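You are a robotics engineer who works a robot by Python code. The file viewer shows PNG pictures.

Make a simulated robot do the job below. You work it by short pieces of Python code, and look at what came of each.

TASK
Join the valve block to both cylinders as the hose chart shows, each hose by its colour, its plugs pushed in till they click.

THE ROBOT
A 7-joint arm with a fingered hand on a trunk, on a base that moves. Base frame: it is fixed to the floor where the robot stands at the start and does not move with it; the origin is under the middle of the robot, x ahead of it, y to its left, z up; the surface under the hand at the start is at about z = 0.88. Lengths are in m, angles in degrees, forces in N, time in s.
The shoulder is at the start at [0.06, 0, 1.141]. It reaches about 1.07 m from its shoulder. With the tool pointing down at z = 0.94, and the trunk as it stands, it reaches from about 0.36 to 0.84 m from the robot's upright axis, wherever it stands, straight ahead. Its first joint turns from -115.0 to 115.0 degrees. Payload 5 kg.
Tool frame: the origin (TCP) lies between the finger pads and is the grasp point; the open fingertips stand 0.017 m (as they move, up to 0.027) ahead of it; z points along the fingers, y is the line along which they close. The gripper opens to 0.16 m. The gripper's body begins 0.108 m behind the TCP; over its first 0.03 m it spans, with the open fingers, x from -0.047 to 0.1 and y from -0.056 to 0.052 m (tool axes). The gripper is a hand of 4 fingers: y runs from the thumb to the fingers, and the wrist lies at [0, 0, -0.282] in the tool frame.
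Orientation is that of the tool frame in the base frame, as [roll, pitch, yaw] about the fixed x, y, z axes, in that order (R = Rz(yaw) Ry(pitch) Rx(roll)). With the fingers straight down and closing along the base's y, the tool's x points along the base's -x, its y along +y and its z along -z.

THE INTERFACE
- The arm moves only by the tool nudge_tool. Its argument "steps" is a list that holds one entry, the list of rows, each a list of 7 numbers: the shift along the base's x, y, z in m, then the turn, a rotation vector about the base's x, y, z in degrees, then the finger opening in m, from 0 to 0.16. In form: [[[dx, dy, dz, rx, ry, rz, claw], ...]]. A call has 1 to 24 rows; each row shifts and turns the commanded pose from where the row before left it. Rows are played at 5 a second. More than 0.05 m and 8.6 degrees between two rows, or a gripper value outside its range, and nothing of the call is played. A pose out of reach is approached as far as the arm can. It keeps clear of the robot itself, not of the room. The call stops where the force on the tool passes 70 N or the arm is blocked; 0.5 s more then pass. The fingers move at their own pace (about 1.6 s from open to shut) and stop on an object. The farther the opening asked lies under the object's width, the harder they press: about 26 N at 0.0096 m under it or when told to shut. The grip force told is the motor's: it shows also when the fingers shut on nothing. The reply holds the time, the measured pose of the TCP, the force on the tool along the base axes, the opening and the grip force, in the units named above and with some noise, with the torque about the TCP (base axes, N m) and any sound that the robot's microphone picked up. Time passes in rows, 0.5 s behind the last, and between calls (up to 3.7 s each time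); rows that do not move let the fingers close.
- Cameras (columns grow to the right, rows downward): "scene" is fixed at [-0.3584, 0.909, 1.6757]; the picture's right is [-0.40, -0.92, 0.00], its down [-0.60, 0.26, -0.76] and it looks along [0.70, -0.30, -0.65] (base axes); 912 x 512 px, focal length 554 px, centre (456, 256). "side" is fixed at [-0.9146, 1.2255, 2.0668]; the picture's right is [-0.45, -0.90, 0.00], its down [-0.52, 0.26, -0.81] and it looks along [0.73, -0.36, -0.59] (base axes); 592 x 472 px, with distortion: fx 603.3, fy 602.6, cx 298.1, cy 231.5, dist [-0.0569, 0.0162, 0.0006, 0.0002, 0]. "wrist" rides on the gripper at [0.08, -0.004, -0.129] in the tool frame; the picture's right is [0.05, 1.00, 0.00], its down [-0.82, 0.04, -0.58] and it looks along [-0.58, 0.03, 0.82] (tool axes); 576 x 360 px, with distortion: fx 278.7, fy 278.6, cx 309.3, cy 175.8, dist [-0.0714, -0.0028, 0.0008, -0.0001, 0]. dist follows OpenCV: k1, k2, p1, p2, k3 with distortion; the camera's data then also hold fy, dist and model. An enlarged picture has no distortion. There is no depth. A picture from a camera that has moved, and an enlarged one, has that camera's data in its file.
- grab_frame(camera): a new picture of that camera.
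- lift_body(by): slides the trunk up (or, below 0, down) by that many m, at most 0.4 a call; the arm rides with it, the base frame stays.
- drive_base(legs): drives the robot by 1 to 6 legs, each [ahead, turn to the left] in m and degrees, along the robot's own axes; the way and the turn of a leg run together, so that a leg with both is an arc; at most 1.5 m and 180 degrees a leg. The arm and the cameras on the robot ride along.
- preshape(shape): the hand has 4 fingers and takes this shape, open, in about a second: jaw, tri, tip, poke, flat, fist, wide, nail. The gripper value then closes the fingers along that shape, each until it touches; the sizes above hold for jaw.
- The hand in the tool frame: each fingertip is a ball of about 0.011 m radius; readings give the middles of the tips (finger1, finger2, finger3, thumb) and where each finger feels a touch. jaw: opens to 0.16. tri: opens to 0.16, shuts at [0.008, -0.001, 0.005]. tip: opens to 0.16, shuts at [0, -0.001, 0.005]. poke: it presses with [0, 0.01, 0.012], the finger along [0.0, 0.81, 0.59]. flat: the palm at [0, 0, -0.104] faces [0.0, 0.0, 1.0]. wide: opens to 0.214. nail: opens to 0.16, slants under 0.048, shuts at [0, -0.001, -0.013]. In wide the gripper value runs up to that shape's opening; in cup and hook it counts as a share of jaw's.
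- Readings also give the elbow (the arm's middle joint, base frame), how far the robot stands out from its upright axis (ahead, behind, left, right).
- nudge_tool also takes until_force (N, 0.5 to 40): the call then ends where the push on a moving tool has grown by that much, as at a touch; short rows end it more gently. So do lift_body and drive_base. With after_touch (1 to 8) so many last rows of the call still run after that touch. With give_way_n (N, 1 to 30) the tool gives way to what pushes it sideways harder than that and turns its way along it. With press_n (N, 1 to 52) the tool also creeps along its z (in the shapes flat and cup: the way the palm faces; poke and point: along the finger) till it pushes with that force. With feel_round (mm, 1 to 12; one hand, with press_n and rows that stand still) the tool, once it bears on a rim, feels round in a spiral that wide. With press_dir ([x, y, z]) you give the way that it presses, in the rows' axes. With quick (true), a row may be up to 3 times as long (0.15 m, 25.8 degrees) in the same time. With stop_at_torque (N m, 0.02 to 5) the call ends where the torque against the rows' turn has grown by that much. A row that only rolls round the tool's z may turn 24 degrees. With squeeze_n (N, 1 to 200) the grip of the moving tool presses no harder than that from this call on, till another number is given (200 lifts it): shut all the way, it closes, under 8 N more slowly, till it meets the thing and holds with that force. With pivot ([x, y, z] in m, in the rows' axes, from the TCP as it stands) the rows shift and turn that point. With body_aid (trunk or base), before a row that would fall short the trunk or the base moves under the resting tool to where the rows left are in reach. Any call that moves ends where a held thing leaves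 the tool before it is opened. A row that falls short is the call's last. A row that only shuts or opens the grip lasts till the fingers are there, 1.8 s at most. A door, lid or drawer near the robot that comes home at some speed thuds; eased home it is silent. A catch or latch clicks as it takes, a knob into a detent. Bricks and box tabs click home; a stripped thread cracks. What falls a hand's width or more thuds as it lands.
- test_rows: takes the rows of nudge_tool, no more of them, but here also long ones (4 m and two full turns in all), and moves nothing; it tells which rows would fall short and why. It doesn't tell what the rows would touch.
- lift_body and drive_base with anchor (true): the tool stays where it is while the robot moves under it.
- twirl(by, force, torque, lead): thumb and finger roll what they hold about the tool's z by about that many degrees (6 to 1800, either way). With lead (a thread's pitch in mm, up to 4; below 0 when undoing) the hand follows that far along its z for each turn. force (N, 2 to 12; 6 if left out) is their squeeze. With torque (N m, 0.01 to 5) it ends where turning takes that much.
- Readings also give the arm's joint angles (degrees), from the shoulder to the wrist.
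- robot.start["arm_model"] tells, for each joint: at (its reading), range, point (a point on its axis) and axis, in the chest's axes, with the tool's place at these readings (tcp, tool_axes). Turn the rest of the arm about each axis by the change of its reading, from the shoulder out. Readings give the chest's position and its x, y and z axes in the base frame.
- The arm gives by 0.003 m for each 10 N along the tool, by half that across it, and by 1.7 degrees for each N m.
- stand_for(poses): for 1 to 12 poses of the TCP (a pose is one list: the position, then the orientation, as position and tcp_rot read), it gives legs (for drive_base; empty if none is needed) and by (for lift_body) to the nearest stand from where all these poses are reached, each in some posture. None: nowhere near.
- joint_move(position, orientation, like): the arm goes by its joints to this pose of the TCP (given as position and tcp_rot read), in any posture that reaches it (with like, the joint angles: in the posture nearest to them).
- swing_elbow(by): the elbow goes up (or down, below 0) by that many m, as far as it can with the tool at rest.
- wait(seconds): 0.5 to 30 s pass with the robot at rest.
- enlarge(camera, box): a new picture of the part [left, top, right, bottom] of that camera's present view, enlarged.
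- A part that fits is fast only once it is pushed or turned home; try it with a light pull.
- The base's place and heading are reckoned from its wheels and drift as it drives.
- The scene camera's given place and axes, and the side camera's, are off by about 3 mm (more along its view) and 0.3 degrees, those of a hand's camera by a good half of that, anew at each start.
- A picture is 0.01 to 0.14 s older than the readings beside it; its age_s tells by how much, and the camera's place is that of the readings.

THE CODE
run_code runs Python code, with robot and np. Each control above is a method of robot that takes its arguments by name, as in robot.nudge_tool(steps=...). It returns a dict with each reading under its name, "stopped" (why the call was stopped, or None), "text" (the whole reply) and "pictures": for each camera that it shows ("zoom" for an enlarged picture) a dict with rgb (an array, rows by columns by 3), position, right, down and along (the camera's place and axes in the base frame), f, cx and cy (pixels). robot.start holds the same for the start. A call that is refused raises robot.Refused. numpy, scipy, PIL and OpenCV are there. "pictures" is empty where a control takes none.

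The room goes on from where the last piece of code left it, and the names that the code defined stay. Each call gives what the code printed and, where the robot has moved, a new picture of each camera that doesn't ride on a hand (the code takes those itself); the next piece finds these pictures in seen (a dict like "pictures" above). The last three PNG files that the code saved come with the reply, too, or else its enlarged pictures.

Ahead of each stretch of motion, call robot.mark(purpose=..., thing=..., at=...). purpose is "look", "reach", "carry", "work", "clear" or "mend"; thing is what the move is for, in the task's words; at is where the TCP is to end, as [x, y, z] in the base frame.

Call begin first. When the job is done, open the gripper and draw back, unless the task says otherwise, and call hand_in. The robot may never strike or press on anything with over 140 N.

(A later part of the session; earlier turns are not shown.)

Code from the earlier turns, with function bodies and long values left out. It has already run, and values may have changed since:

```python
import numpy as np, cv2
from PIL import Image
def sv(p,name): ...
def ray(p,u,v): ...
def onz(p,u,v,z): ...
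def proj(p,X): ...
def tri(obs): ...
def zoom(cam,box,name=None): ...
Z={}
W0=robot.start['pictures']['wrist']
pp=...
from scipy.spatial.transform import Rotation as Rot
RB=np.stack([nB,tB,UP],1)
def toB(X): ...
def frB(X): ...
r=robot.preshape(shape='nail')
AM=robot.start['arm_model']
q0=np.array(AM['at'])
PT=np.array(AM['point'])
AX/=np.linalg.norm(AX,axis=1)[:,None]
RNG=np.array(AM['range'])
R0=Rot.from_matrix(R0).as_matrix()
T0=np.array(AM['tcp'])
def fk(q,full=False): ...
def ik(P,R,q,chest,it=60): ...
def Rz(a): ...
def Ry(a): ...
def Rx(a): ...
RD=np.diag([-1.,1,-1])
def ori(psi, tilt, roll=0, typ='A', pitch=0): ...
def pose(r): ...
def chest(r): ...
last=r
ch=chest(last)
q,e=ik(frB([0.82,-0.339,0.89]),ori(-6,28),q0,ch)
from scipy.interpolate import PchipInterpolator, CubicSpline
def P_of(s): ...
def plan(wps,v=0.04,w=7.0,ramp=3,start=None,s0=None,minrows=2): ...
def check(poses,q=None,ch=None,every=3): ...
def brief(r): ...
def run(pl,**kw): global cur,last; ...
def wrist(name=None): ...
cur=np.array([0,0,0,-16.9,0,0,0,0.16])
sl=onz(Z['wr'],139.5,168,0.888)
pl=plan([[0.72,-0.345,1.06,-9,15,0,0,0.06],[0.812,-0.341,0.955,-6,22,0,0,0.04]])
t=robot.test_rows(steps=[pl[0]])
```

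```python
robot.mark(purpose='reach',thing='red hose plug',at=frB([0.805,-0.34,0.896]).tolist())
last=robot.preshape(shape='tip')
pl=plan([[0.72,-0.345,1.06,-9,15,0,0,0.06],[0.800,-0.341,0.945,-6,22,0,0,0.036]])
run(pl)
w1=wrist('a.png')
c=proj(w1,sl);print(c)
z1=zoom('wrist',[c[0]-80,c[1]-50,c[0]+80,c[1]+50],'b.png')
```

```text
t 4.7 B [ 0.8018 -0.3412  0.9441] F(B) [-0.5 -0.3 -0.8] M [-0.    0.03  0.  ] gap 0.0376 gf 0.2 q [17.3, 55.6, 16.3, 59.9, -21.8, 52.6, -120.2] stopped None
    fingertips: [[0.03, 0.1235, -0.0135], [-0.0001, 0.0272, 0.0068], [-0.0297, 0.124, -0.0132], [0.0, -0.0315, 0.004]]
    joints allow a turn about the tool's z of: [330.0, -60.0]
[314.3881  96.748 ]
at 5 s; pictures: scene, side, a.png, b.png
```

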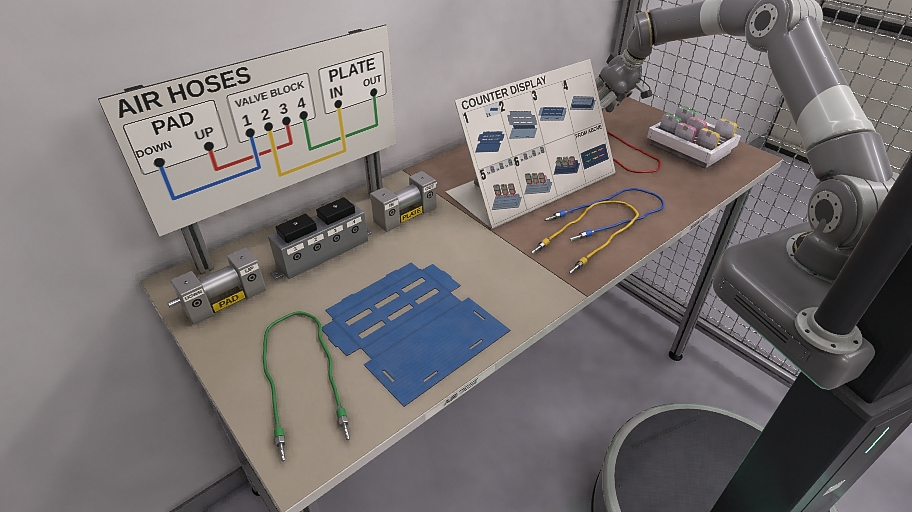

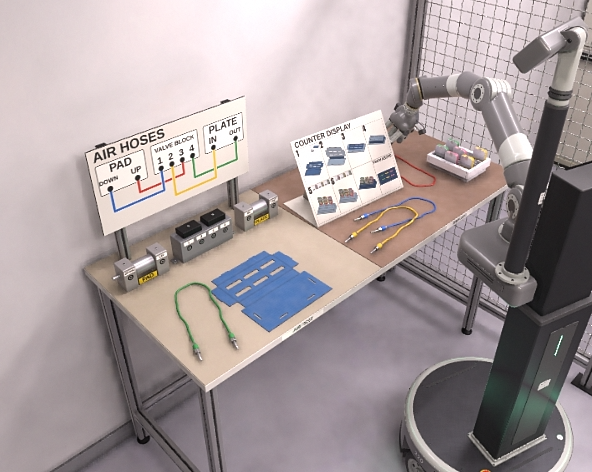

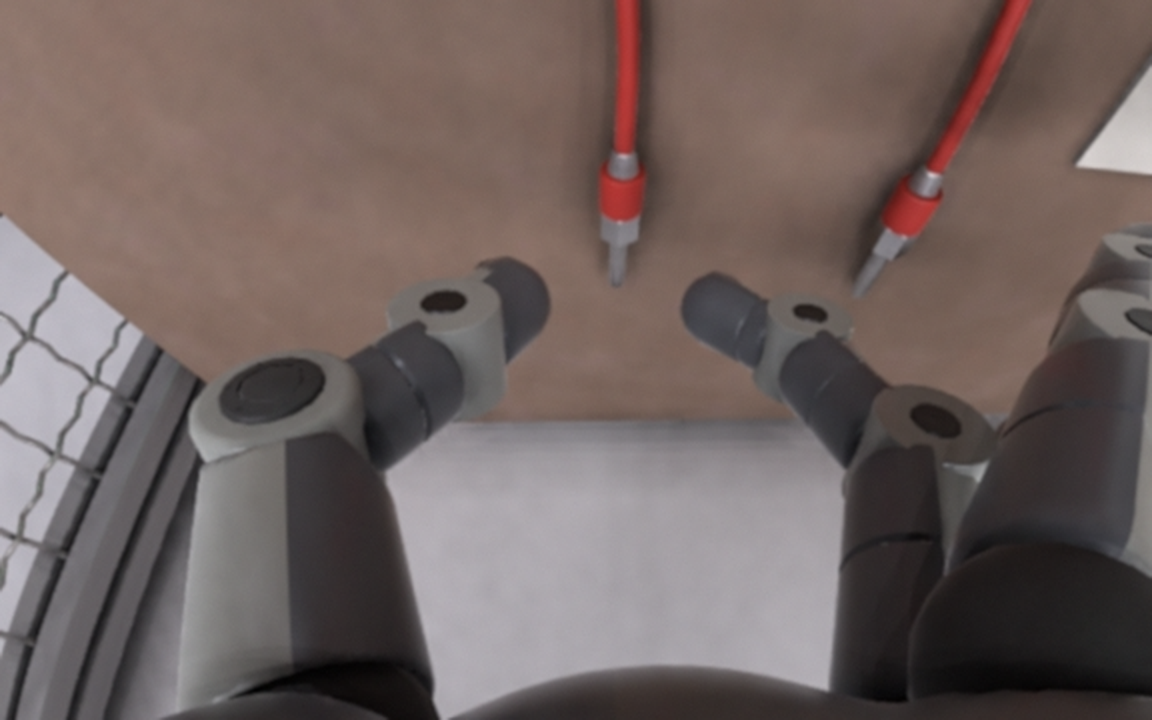

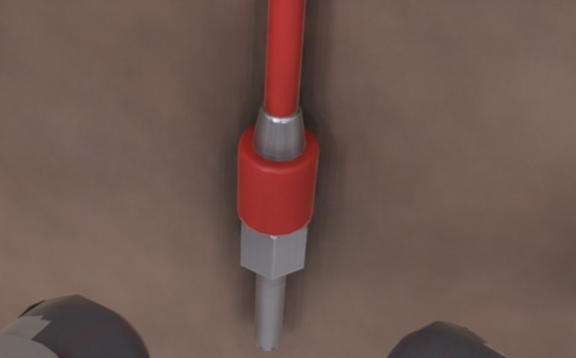

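```python
for n,(u,v),z in [('tail top',(281,117),0.892),('sleeve rear top',(278,161),0.896),('sleeve front top',(274,234),0.896),('hex front top',(273,277),0.896),('tip',(267,349),0.889),('L',(237,180),0.888),('R',(318,180),0.888)]:
    print(n,toB(onz(z1,u,v,z)))
print('tri tip',[toB(x) if i==0 else x for i,x in enumerate(tri([(z1,267,347),(Z['wr'],148,251)]))])
print('tri tail',[toB(x) if i==0 else x for i,x in enumerate(tri([(z1,281,117),(Z['wr'],137,140)]))])
g=Z['g']
for n,(u,v),z in [('tail top',(241,220),0.892),('sleeve rear top',(246,237),0.896),('sleeve front top',(256,290),0.896),('hex front top',(261,331),0.895),('tip centre',(279,446),0.888),('L',(222,275),0.888),('R',(283,268),0.888),('pinL',(257,400),0.888),('pinR',(284,397),0.888)]:
    print(n,toB(onz(g,u,v,z)))
P,R=pose(last)
for t in last['fingertips']: print(proj(w1,P+R@np.array(t))*2)
```

```text
tail top [ 0.7871 -0.3407  0.892 ]
sleeve rear top [ 0.7932 -0.3415  0.896 ]
sleeve front top [ 0.8104 -0.3432  0.896 ]
hex front top [ 0.8219 -0.3441  0.896 ]
tip [ 0.8528 -0.3474  0.889 ]
L [ 0.8039 -0.35    0.888 ]
R [ 0.8047 -0.3347  0.888 ]
tri tip [array([ 0.8531, -0.3463,  0.8882]), [0.0011411062897204037, 0.0011411062897204078]]
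tri tail [array([ 0.791 , -0.3398,  0.8874]), [0.001201616176314666, 0.0012016161763146738]]
tail top [0.4861 0.8711 0.892 ]
sleeve rear top [0.4781 0.8728 0.896 ]
sleeve front top [0.463  0.8777 0.896 ]
hex front top [0.4527 0.8818 0.895 ]
tip centre [0.4268 0.8917 0.888 ]
L [0.4778 0.8813 0.888 ]
R [0.4698 0.8688 0.888 ]
pinL [0.4412 0.8902 0.888 ]
pinR [0.4377 0.8849 0.888 ]
[1134.3134  274.6626]
[719.1085 315.1714]
[1027.5621  449.7105]
[508.4636 310.6429]
at 5 s; pictures: none, as the robot has not moved
```

```python
PIN=np.array([0,-0.001,0.005])
def st(pinchB,psi,tilt,roll=0,pitch=0,grip=0.0,off=None):
    R=ori(psi,tilt,roll,'A',pitch);return np.r_[toB(frB(pinchB)-R@(PIN if off is None else off)),psi,tilt,roll,pitch,grip]
def rows(rs,**kw):
    global last
    last=robot.nudge_tool(steps=[[[float(x) for x in r] for r in rs]],**kw);brief(last);return last
run(plan([st([0.803,-0.3424,0.899],-5.7,22,grip=0.03)],v=0.02,ramp=2))
rows([[0,0,-0.002,0,0,0,0.03]]*7,until_force=2.5)
P,R=pose(last);print([toB(P+R@np.array(t)) for t in last['fingertips']])
w2=wrist('a.png')
```

```text
t 6.0 B [ 0.8006 -0.3412  0.9022] F(B) [ 0.2 -0.3  0.3] M [0.01 0.02 0.03] gap 0.0291 gf 0.1 q [17.8, 58.1, 16.7, 61.7, -21.2, 47.4, -119.8] stopped None
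    fingertips: [[0.03, 0.1235, -0.0135], [-0.0001, 0.0237, 0.0059], [-0.0299, 0.1248, -0.0155], [-0.0002, -0.0283, 0.0047]]
    joints allow a turn about the tool's z of: [340.0, -60.0]
t 7.1 B [ 0.7998 -0.3402  0.9013] F(B) [-0.3  0.4  0.6] M [ 0.02  0.   -0.01] gap 0.0299 gf 0.0 q [17.8, 58.2, 16.7, 62.0, -21.2, 47.0, -119.6] stopped stopped in row 3: the force on the tool changed by as much as was asked; the commanded pose now lies on the row's line, as far along as the tool got
    fingertips: [[0.0297, 0.123, -0.0137], [0.0002, 0.0249, 0.0054], [-0.0299, 0.1248, -0.0155], [-0.0002, -0.0283, 0.0047]]
    joints allow a turn about the tool's z of: [340.0, -60.0]
    stopped in row 3: the force on the tool changed by as much as was asked; the commanded pose now lies on the row's line, as far along as the tool got
[array([ 0.7788, -0.2147,  0.9024]), array([ 0.804 , -0.3156,  0.8961]), array([ 0.8333, -0.2179,  0.9265]), array([ 0.7991, -0.3686,  0.8971])]
at 7 s; pictures: scene, side, a.png
```

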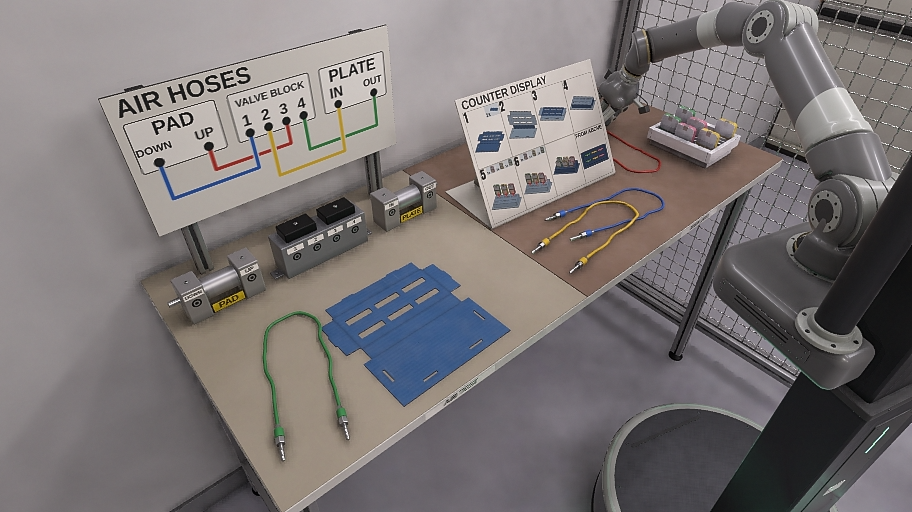

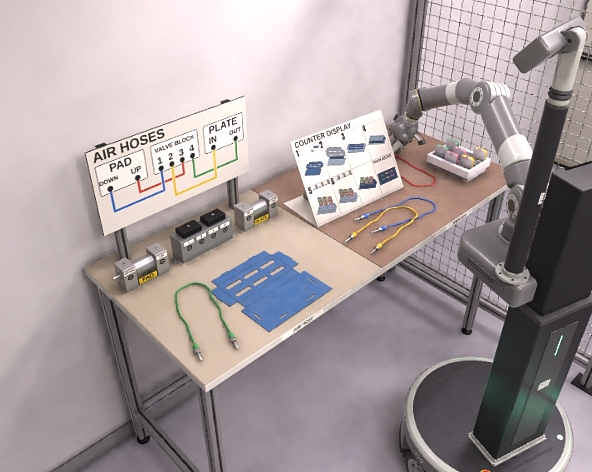

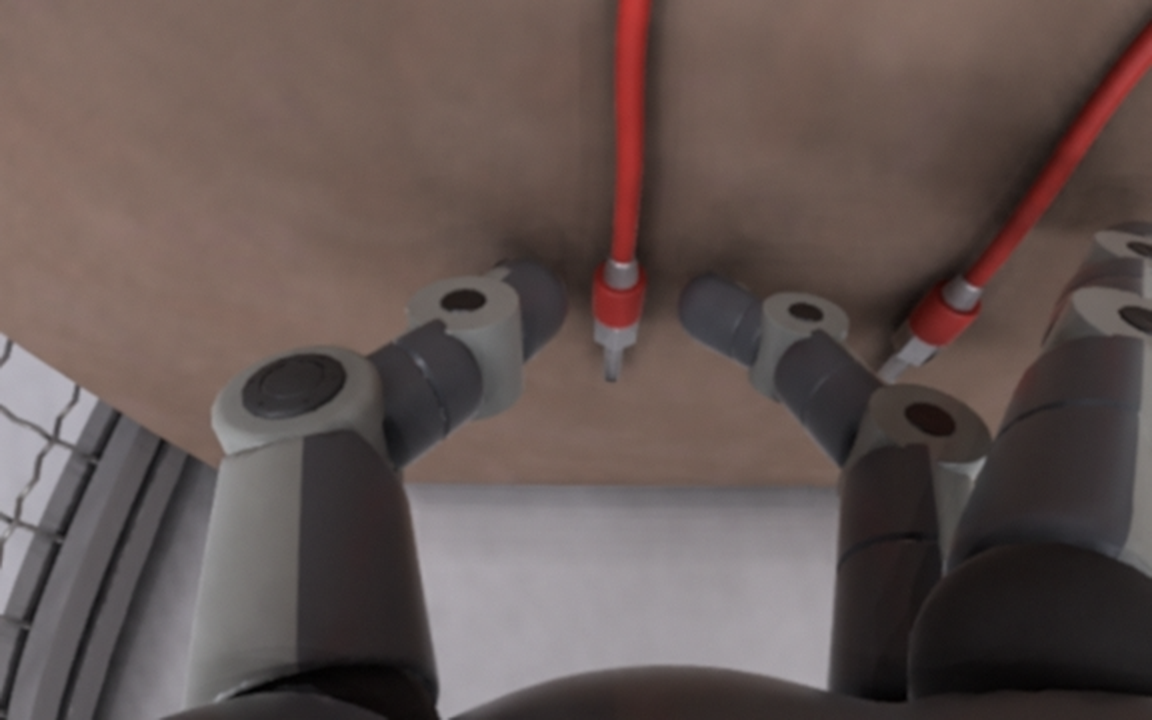

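```python
z2=zoom('wrist',[230,105,390,205],'b.png')
```

```text
at 7 s; pictures: b.png
```

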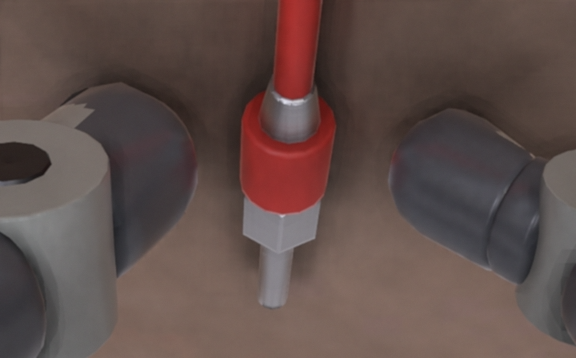

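```python
for n,a,b in [('tail top',(281,117),(293,100)),('sl rear top',(278,161),(288,143)),('sl front top',(274,234),(283,212)),('hex front top',(273,277),(279,253)),('tip',(267,349),(272,307))]:
    X,e=tri([(z1,*a),(z2,*b)]);print(n,toB(X),e)
X,e=tri([(w1,1077/2,166/2),(W0,418,182)]);print('display corner',toB(X),e)
```

```text
tail top [ 0.7868 -0.3407  0.8925] [2.967411924808665e-05, 2.9674119248068343e-05]
sl rear top [ 0.7949 -0.3417  0.8939] [8.420638481842116e-05, 8.420638481841846e-05]
sl front top [ 0.8106 -0.3433  0.8957] [1.6269312376938508e-05, 1.6269312376980737e-05]
hex front top [ 0.8204 -0.3442  0.8975] [0.00020085397091189583, 0.00020085397091185154]
tip [ 0.8496 -0.3473  0.8917] [0.00013144158509269767, 0.00013144158509269642]
display corner [ 0.8051 -0.1854  0.8783] [0.0001390195688279475, 0.0001390195688278704]
at 7 s; pictures: none, as the robot has not moved
```

```python
rows([[0,0,0,0,0,0,0.03]]*6,press_n=3,press_dir=[0,0,-1])
P,R=pose(last);print([toB(P+R@np.array(t)) for t in last['fingertips']])
z3=zoom('wrist',[230,105,390,205],'a.png')
```

```text
t 8.5 B [ 0.8    -0.3403  0.9008] F(B) [-0.6  1.   3.7] M [-0.07  0.02  0.01] gap 0.0303 gf 0.0 q [17.8, 58.2, 16.6, 62.0, -21.2, 46.7, -119.5] stopped None
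    mean force: [-0.35, 0.19, 2.38]
    fingertips: [[0.0297, 0.123, -0.0137], [0.0002, 0.0249, 0.0054], [-0.0299, 0.1248, -0.0155], [0.0001, -0.0267, 0.0044]]
    touch: [-, -, -, [0.0083, -0.0312, 0.0193]]
    joints allow a turn about the tool's z of: [340.0, -60.0]
[array([ 0.7787, -0.2148,  0.9016]), array([ 0.8042, -0.3157,  0.8956]), array([ 0.8331, -0.2178,  0.9259]), array([ 0.7992, -0.367 ,  0.8968])]
at 9 s; pictures: scene, side, a.png
```

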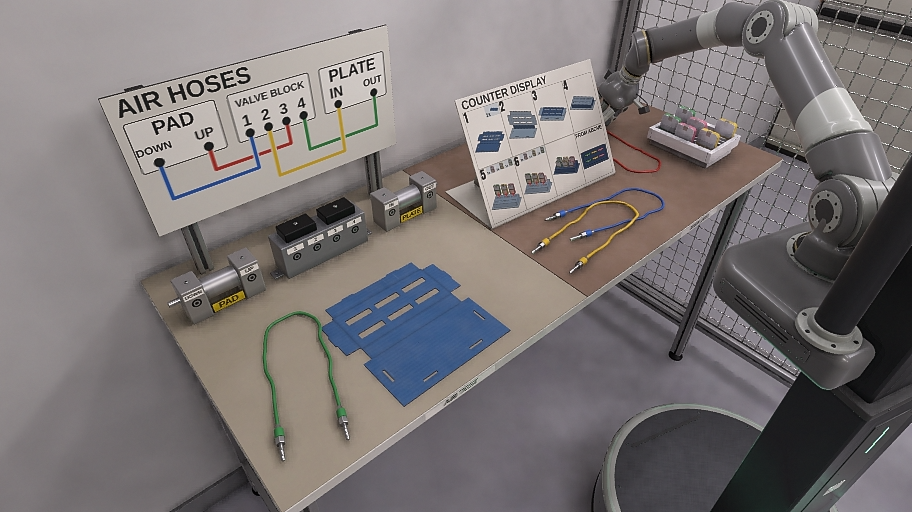

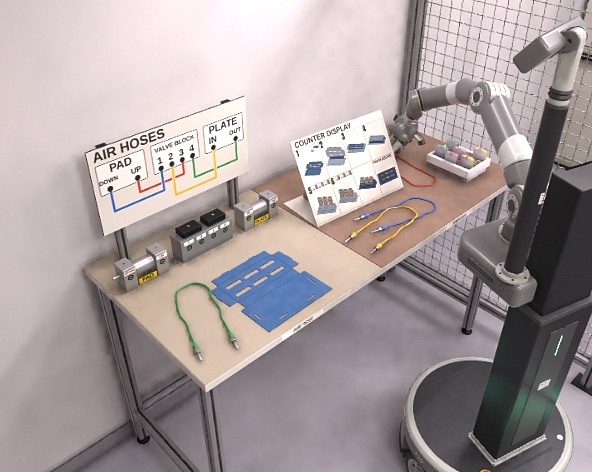

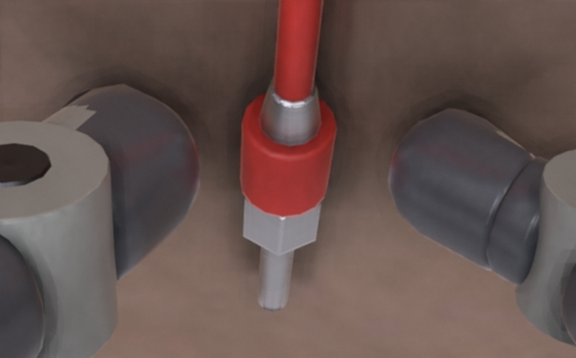

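```python
robot.mark(purpose='mend',thing='red hose plug',at=frB([0.802,-0.342,0.885]).tolist())
run(plan([[0.800,-0.341,0.938,-5.7,14,0,0,0.05]],v=0.02,w=4,ramp=2))
last=robot.preshape(shape='nail');brief(last)
last=robot.drive_base(legs=[[0.06,0]],anchor=True);brief(last);print(last['robot x, y, heading'],last['stands out'])
pl=plan([[0.802,-0.3415,0.912,-5.7,0,0,0,0.026]],v=0.02,w=2.5,ramp=2);check(pl[2]);print(robot.test_rows(steps=[pl[0]])['text'])
```

```text
t 9.6 B [ 0.7983 -0.3429  0.9368] F(B) [-1.  -0.1  0.6] M [ 0.08 -0.01 -0.03] gap 0.0484 gf 0.0 q [13.5, 61.8, 13.0, 46.6, -27.1, 69.5, -125.2] stopped None
    fingertips: [[0.0297, 0.123, -0.0137], [0.0004, 0.0352, 0.0062], [-0.0299, 0.1248, -0.0155], [0.0006, -0.0375, 0.0055]]
    joints allow a turn about the tool's z of: [320.0, -50.0]
t 10.5 B [ 0.8007 -0.3414  0.9362] F(B) [-0.2  0.3 -0.5] M [ 0.04  0.02 -0.01] gap 0.1602 gf 0.1 q [13.4, 61.9, 13.0, 46.5, -27.1, 69.5, -125.1] stopped None
    fingertips: [[0.0297, 0.123, -0.0137], [-0.0003, 0.0899, 0.0074], [-0.0299, 0.1248, -0.0155], [0.0004, -0.0894, 0.0065]]
t 12.2 B [ 0.8006 -0.3413  0.9347] F(B) [-0.3 -0.  -0.2] M [-0.02  0.01  0.03] gap 0.1596 gf 0.2 q [17.2, 50.5, 14.5, 68.8, -23.7, 56.8, -120.1] stopped None
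    fingertips: [[0.0297, 0.123, -0.0137], [0.0003, 0.0902, 0.006], [-0.0299, 0.1248, -0.0155], [0.0002, -0.0918, 0.0046]]
[0.0622, -0.0012, -0.1] [0.839, 0.302, 0.345, 0.345]
0 [ 0.801 -0.341  0.933] [  17.   51.   14.   67.  -24.   59. -121.]  elb [ 0.39 -0.21  1.35] wr [ 0.74 -0.33  1.21]
3 [ 0.801 -0.341  0.921] [  13.   57.   11.   56.  -29.   73. -125.]  elb [ 0.42 -0.2   1.32] wr [ 0.77 -0.34  1.2 ]
6 [ 0.802 -0.342  0.912] [  11.   64.    9.   44.  -34.   86. -130.]  elb [ 0.44 -0.2   1.27] wr [ 0.8  -0.34  1.19]
every row is in reach
fingertips at the last pose, as now bent (base frame): [[0.813, 0.021, 0.925], [0.849, -0.005, 0.906], [0.871, 0.035, 0.927], [0.884, -0.184, 0.907]]
at 12 s; pictures: scene, side
```

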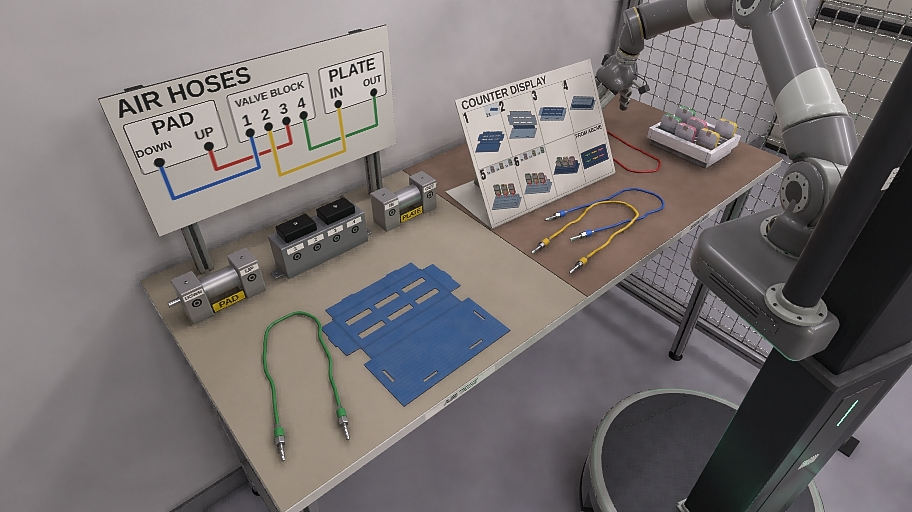

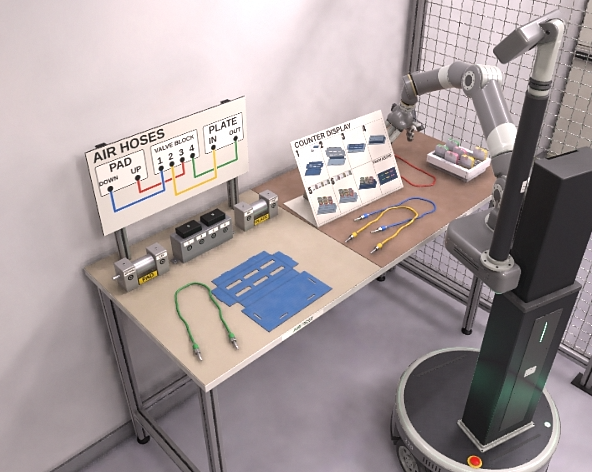

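```python
robot.mark(purpose='reach',thing='red hose plug',at=frB([0.802,-0.342,0.885]).tolist())
cur[7]=0.026
run(plan([[0.802,-0.3415,0.920,-5.7,0,0,0,0.026]],v=0.02,w=2.2,ramp=2))
w3=wrist('a.png');z4=zoom('wrist',[230,90,390,190],'b.png')
```

```text
t 14.3 B [ 0.8011 -0.3408  0.9208] F(B) [-0.1 -0.2  0.1] M [ 0.01 -0.01  0.  ] gap 0.0449 gf 0.1 q [10.6, 63.4, 8.9, 43.9, -33.7, 86.8, -130.4] stopped None
    fingertips: [[0.0297, 0.1219, -0.012], [-0.0002, 0.026, -0.0124], [-0.0299, 0.1248, -0.0155], [-0.0006, -0.0376, -0.009]]
    joints allow a turn about the tool's z of: [330.0, -40.0]
at 15 s; pictures: scene, side, a.png, b.png
```

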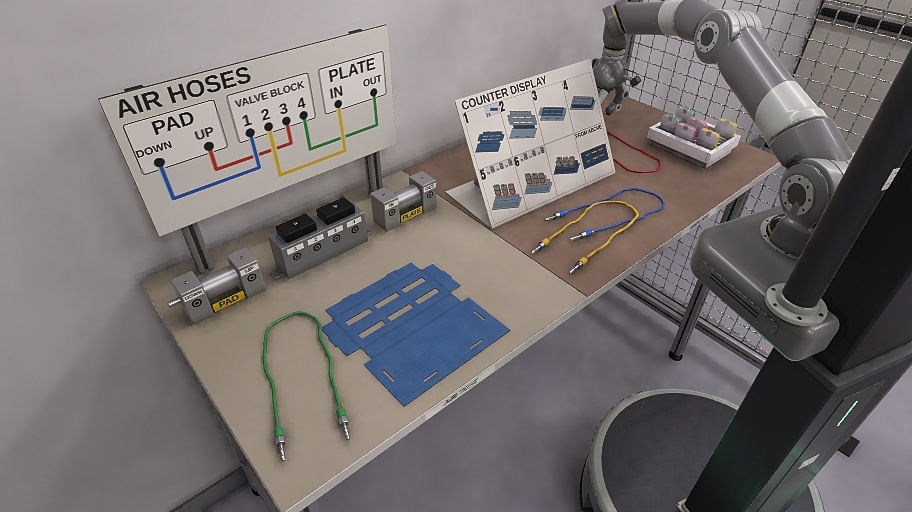

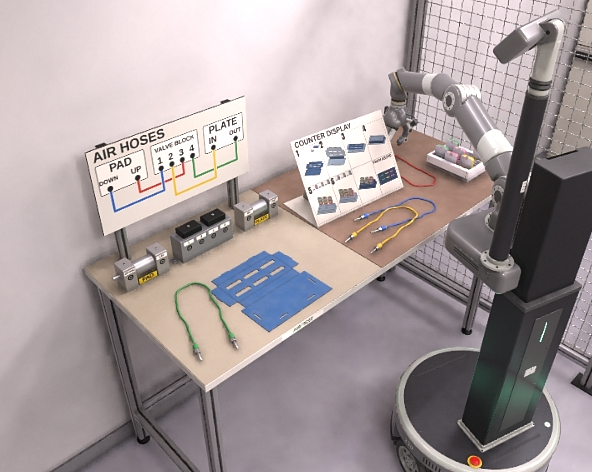

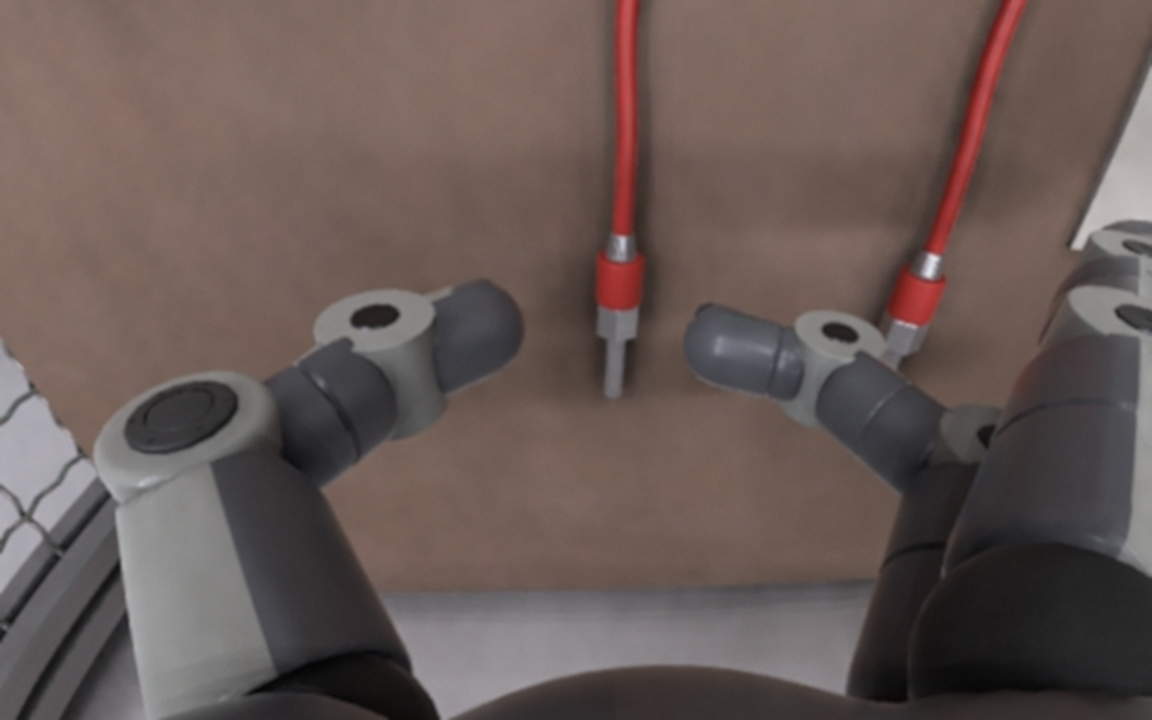

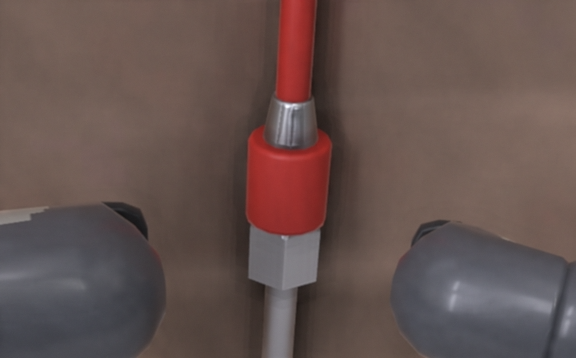

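```python
A=toB(onz(z4,289,150,0.895));B=toB(onz(z4,286,235,0.895));T=toB(onz(w3,612/2,396/2,0.888));print(A,B,T)
c=(A+B)/2;psi=np.degrees(np.arctan2(*(T-A)[1::-1]));print(c,psi)
NAIL=np.array([0,-0.0015,0.0])
run(plan([st([c[0]+0.001,c[1],0.888],-5.7,0,grip=0.026,off=NAIL)],v=0.015,ramp=2))
rows([[0,0,0,0,0,0,0.026]]*8,press_n=3)
z5=zoom('wrist',[230,120,390,220],'a.png')
```

```text
[ 0.7964 -0.3416  0.895 ] [ 0.8134 -0.343   0.895 ] [ 0.8547 -0.3476  0.888 ]
[ 0.8049 -0.3423  0.895 ] -5.948204514329554
t 15.9 B [ 0.8078 -0.343   0.8889] F(B) [ 0.6 -0.4 -0.7] M [-0.02 -0.04 -0.01] gap 0.0266 gf 0.1 q [10.3, 67.1, 9.0, 41.7, -33.5, 85.2, -130.1] stopped None
    fingertips: [[0.0294, 0.1232, -0.0131], [0.0006, 0.0237, -0.0112], [-0.0294, 0.1239, -0.0152], [0.0007, -0.0255, -0.0134]]
    joints allow a turn about the tool's z of: [330.0, -40.0]
t 17.8 B [ 0.8066 -0.3424  0.8783] F(B) [-0.8  0.1  2.5] M [-0.03 -0.    0.  ] gap 0.0268 gf 0.0 q [10.3, 67.7, 9.1, 41.9, -33.3, 84.1, -129.6] stopped None
    mean force: [0.09, -0.05, 0.16]
    fingertips: [[0.0294, 0.1232, -0.0131], [0.0006, 0.0237, -0.0112], [-0.0294, 0.1239, -0.0152], [0.0007, -0.0255, -0.0134]]
    touch: [-, [-0.0005, 0.0204, -0.0022], -, [0.0005, -0.0264, -0.0021]]
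    joints allow a turn about the tool's z of: [330.0, -50.0]
at 18 s; pictures: scene, side, a.png
```

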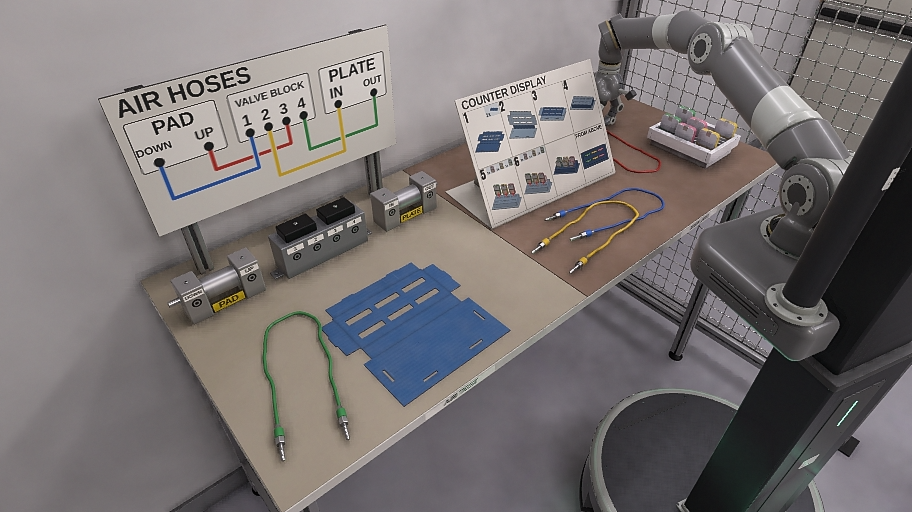

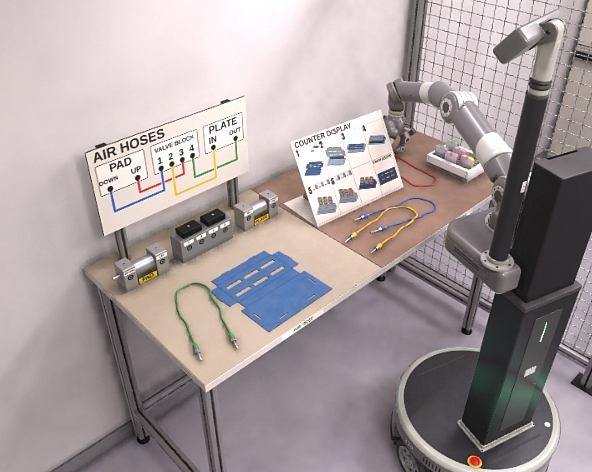

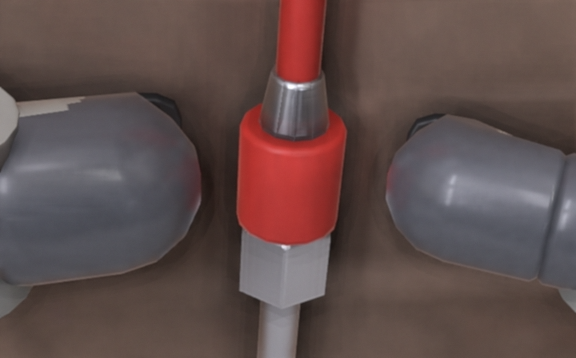

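```python
rows([[0,0,0,0,0,0,0]]*5,press_n=3,squeeze_n=5)
z6=zoom('wrist',[230,120,390,220],'a.png')
robot.mark(purpose='carry',thing='red hose',at=frB([0.5,-0.2,1.55]).tolist())
rows([[0,0,0.008,0,0,0,0]]*3,squeeze_n=20)
z7=zoom('wrist',[230,120,390,220],'b.png');w=wrist('c.png')
```

```text
t 19.4 B [ 0.8076 -0.3398  0.8784] F(B) [0.3 2.3 4.9] M [ 0.51 -0.02 -0.1 ] gap 0.0102 gf 5.0 q [10.5, 67.8, 9.4, 41.7, -33.0, 84.5, -130.0] stopped None
    mean force: [-0.18, 0.34, 3.09]
    fingertips: [[0.0298, 0.1168, -0.0085], [0.0, 0.0153, -0.0122], [-0.0297, 0.117, -0.009], [-0.0002, -0.0192, -0.0137]]
    touch: [[0.0301, 0.1163, -0.0001], [0.0, 0.0056, -0.0108], [-0.0296, 0.1171, -0.0008], [-0.0002, -0.0077, -0.0101]]
    joints allow a turn about the tool's z of: [330.0, -50.0]
t 20.5 B [ 0.8065 -0.3418  0.9027] F(B) [ 0.5  0.9 -0.4] M [ 0.01 -0.    0.  ] gap 0.0076 gf 20.2 q [10.4, 65.9, 9.1, 41.9, -33.5, 86.1, -130.6] stopped None
    fingertips: [[0.0298, 0.0994, 0.0028], [0.0008, 0.0141, -0.0118], [-0.0304, 0.0957, 0.0041], [0.0002, -0.017, -0.014]]
    touch: [-, [-0.0002, 0.006, -0.0107], -, [-0.0001, -0.008, -0.0111]]
    joints allow a turn about the tool's z of: [330.0, -40.0]
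at 21 s; pictures: scene, side, a.png, b.png, c.png
```

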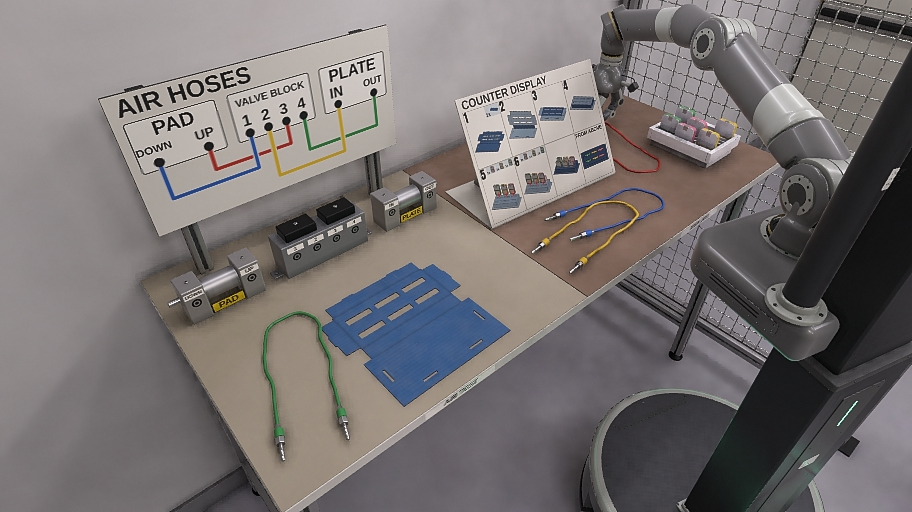

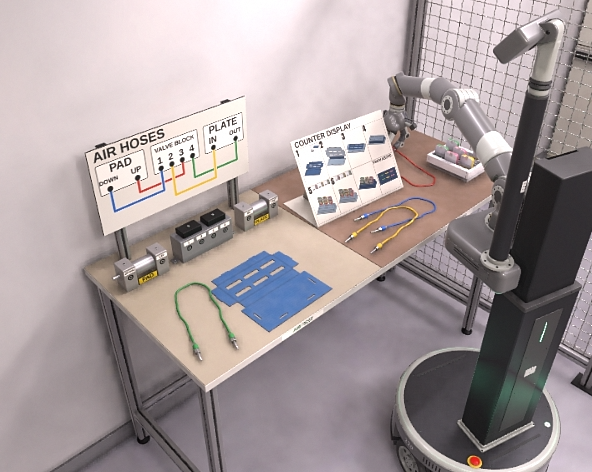

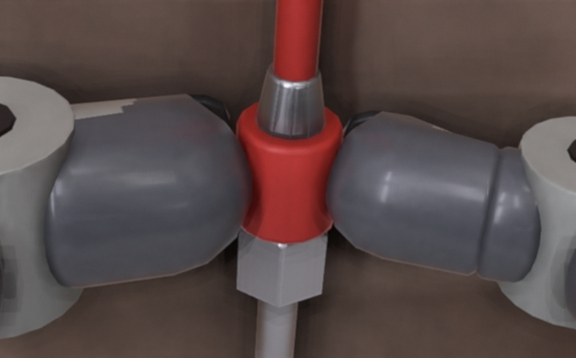

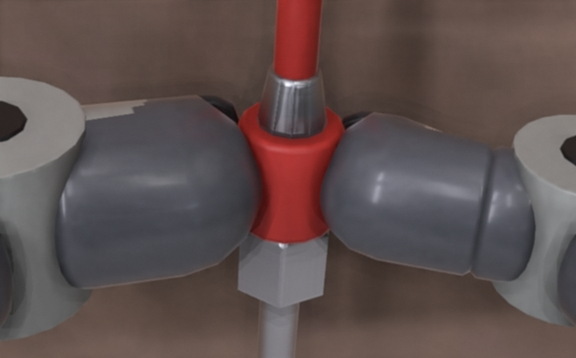

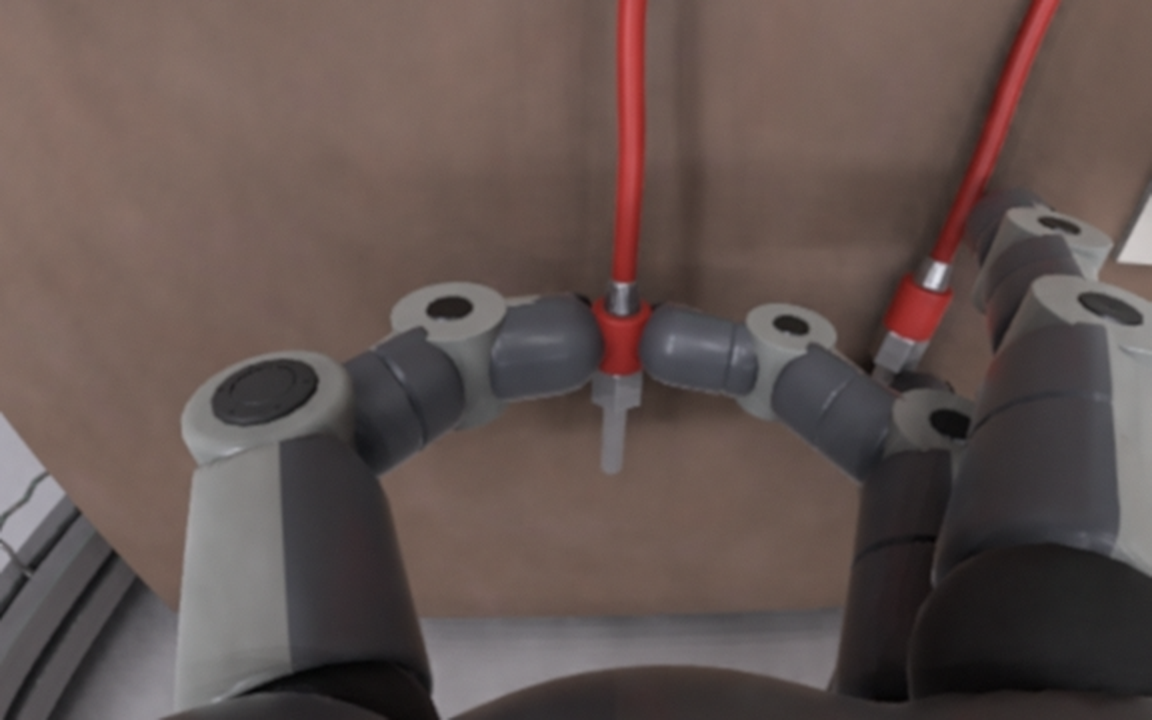

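```python
cur[7]=0
pl=plan([[0.785,-0.342,1.0,-6,0,0,5,0],[0.70,-0.335,1.2,-8,0,0,25,0],[0.63,-0.30,1.40,-10,0,0,45,0]],v=0.04,w=6)
check(pl[2]);t=robot.test_rows(steps=[pl[0]]);print(len(pl[0]),t['text'])
if 'every row is in reach' in t['text']:
    run(pl);zoom('wrist',[230,120,390,220],'a.png');w=wrist('b.png')
```

```text
0 [ 0.804 -0.342  0.915] [  11.   64.    9.   44.  -33.   86. -131.]  elb [ 0.44 -0.2   1.28] wr [ 0.8  -0.34  1.2 ]
3 [ 0.781 -0.342  1.014] [  15.   49.   11.   58.  -30.   80. -129.]  elb [ 0.39 -0.19  1.37] wr [ 0.75 -0.34  1.29]
6 [ 0.736 -0.339  1.119] [  22.   31.   15.   75.  -22.   70. -128.]  elb [ 0.3  -0.17  1.45] wr [ 0.66 -0.33  1.39]
9 [ 0.691 -0.333  1.223] [  30.   15.   19.   86.  -11.   64. -132.]  elb [ 0.22 -0.13  1.51] wr [ 0.56 -0.32  1.47]
12 [ 0.653 -0.316  1.329] [  36.    2.   19.   90.    1.   63. -139.]  elb [ 0.16 -0.07  1.53] wr [ 0.48 -0.29  1.55]
15 [ 0.63 -0.3   1.4 ] [  38.   -6.   17.   91.    8.   65. -142.]  elb [ 0.13 -0.03  1.53] wr [ 0.43 -0.27  1.6 ]
16 every row is in reach
fingertips at the last pose, as now bent (base frame): [[0.661, -0.009, 1.376], [0.681, -0.091, 1.408], [0.704, -0.006, 1.417], [0.683, -0.122, 1.409]]
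t 24.5 B [ 0.6307 -0.3021  1.3992] F(B) [-0.  -0.7 -1.3] M [ 0.02 -0.02  0.03] gap 0.0075 gf 20.0 q [35.8, -5.2, 15.1, 90.6, 6.9, 64.9, -141.4] stopped None
    fingertips: [[0.0302, 0.0967, 0.0038], [0.0008, 0.0141, -0.0118], [-0.0302, 0.0948, 0.004], [0.0002, -0.017, -0.014]]
    touch: [-, [0.0003, 0.006, -0.0104], -, [0.0005, -0.0081, -0.0106]]
    joints allow a turn about the tool's z of: [320.0, -30.0]
at 25 s; pictures: scene, side, a.png, b.png
```

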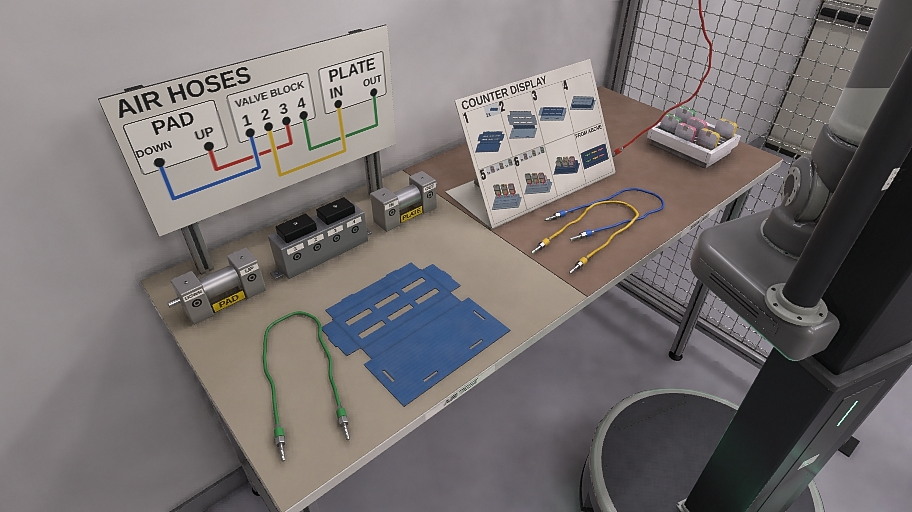

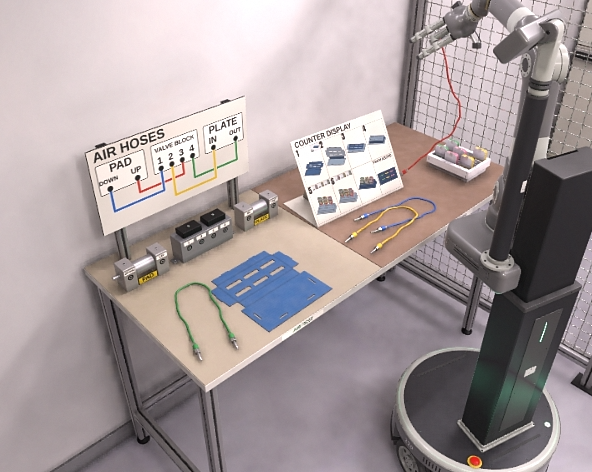

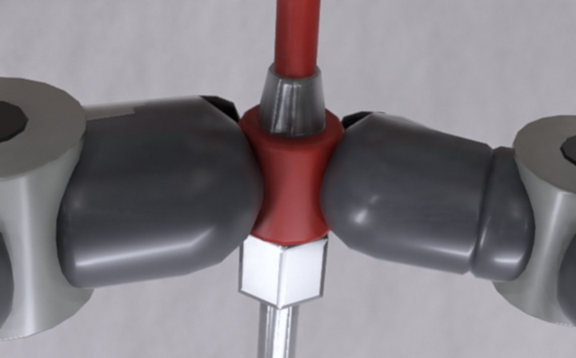

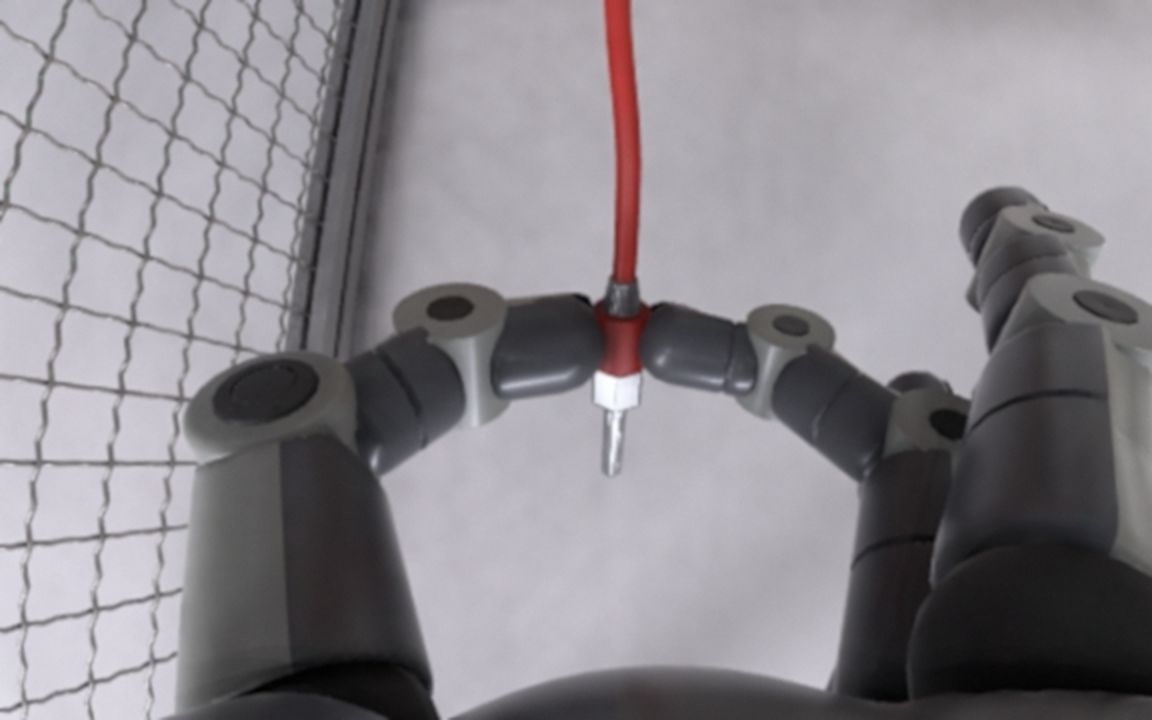

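```python
d2=zoom('scene',[560,0,800,200],'a.png');d3=zoom('side',[370,10,530,200],'b.png')
```

```text
at 25 s; pictures: a.png, b.png
```

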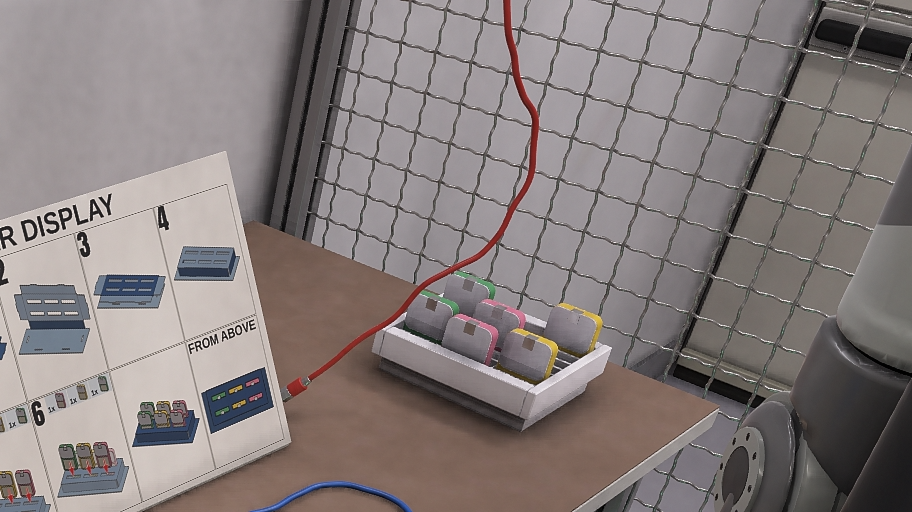

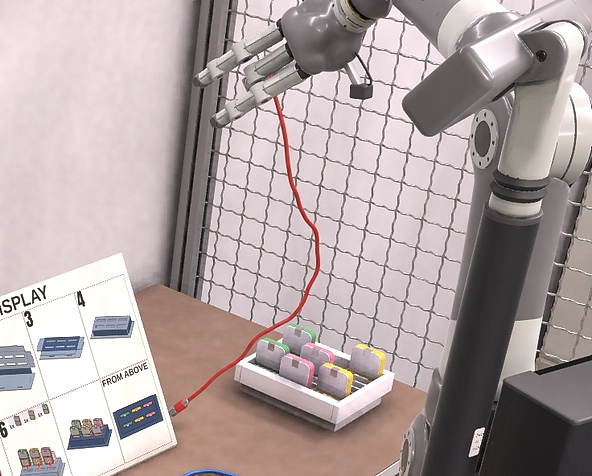

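```python
def toolcam(p,r=None):
    P,R=pose(r or last);q=dict(p)
    q['position']=R.T@(p['position']-P)
    for k in('right','down','along'):q[k]=R.T@p[k]
    return q
def onplane(p,u,v,n,c):
    o,d=ray(p,u,v);n=np.asarray(n,float);return o+d*(c-o@n)/(d@n)
wt=toolcam(w)
for n,(u,v),x in [('thDIP',(450,308),0.014),('th2',(265,390),0.018),('f2DIP',(792,325),0.012),('f2PIP',(950,423),0.013),('f1DIP',(1056,222),0.042),('f1PIP',(1108,307),0.043),('f1tip',(995,215),0.03),('thDIPedge',(395,315),0.014),('th2edge',(185,410),0.018),('f2DIPedge',(835,330),0.012)]:
    print(n,onplane(wt,u/2,v/2,[1,0,0],x))
print('tip',onplane(wt,611/2,474/2,[0,0,1],-0.010))
vb=Z['vb']
for n,bot,top in [('c1L',(207,275),(195,228)),('c1R',(398,190),(390,143)),('c2L',(467,159),(458,113)),('c2R',(644,82),(638,33))]:
    B=onz(vb,*bot,0.96);o,dd=ray(vb,*top);s=((B-o)[:2]@dd[:2])/(dd[:2]@dd[:2]);print(n,toB(B),toB(o+s*dd))
print('free plug',toB(onz(d2,297,387,0.90)))
zoom('side',[405,0,505,70],'a.png');
```

```text
thDIP [ 0.014  -0.0382 -0.0217]
th2 [ 0.018  -0.0612 -0.0575]
f2DIP [ 0.012   0.041  -0.0195]
f2PIP [ 0.013   0.0629 -0.0537]
f1DIP [ 0.042   0.0935 -0.0203]
f1PIP [ 0.043   0.0744 -0.0599]
f1tip [0.03   0.1055 0.0156]
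thDIPedge [ 0.014  -0.0495 -0.0256]
th2edge [ 0.018  -0.0721 -0.0636]
f2DIPedge [ 0.012   0.0511 -0.0209]
tip [-0.0513  0.0009 -0.01  ]
c1L [0.8104 0.6724 0.96  ] [0.8104 0.6724 0.9791]
c1R [0.8101 0.604  0.96  ] [0.8099 0.6035 0.9792]
c2L [0.8101 0.5782 0.96  ] [0.8102 0.5782 0.979 ]
c2R [0.8089 0.5101 0.96  ] [0.8088 0.5097 0.9803]
free plug [ 0.6604 -0.236   0.9   ]
at 25 s; pictures: a.png
```

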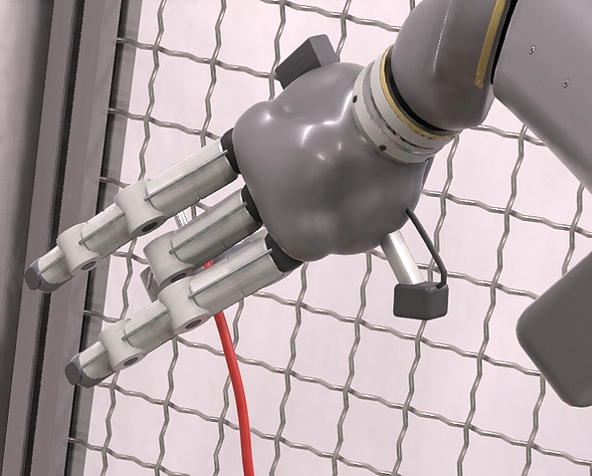

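```python
pl=plan([[0.585,-0.29,1.50,-14,0,0,50,0],[0.50,-0.26,1.56,-20,0,0,50,0]],v=0.035,w=6)
check(pl[2]);t=robot.test_rows(steps=[pl[0]]);print(len(pl[0]),t['text'])
if 'every row is in reach' in t['text']:
    run(pl);d2=zoom('scene',[560,0,830,230],'a.png');print(last['stands out'],last['trunk travel left (down, up)'])
```

```text
0 [ 0.628 -0.302  1.41 ] [  36.   -6.   15.   90.    7.   65. -142.]  elb [ 0.12 -0.03  1.53] wr [ 0.43 -0.27  1.61]
3 [ 0.595 -0.293  1.486] [  37.  -10.   13.   85.    6.   72. -141.]  elb [ 0.1  -0.    1.53] wr [ 0.39 -0.24  1.67]
6 [ 0.527 -0.27   1.547] [  39.  -17.   11.   81.    1.   83. -139.]  elb [0.08 0.03 1.52] wr [ 0.32 -0.2   1.73]
7 [ 0.509 -0.263  1.556] [  38.  -18.    9.   81.   -1.   85. -139.] ERR 0.0083 elb [0.07 0.04 1.52] wr [ 0.31 -0.2   1.73]
8 [ 0.5  -0.26  1.56] [  36.  -18.    7.   81.   -2.   86. -138.] ERR 0.0188 elb [0.07 0.03 1.52] wr [ 0.31 -0.2   1.73]
9 would fall short: row 8, 9 (row 8: joint 2 at its end (1 is at the shoulder); short by 0.008 m and 0.0 degrees; another posture of the arm reaches the last pose; with body_aid the robot looks for a place from which the rows are in reach)
fingertips at the last pose, as now bent (base frame): [[0.543, -0.004, 1.534], [0.545, -0.088, 1.567], [0.581, -0.008, 1.58], [0.542, -0.118, 1.569]]
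at 25 s; pictures: scene, side
```

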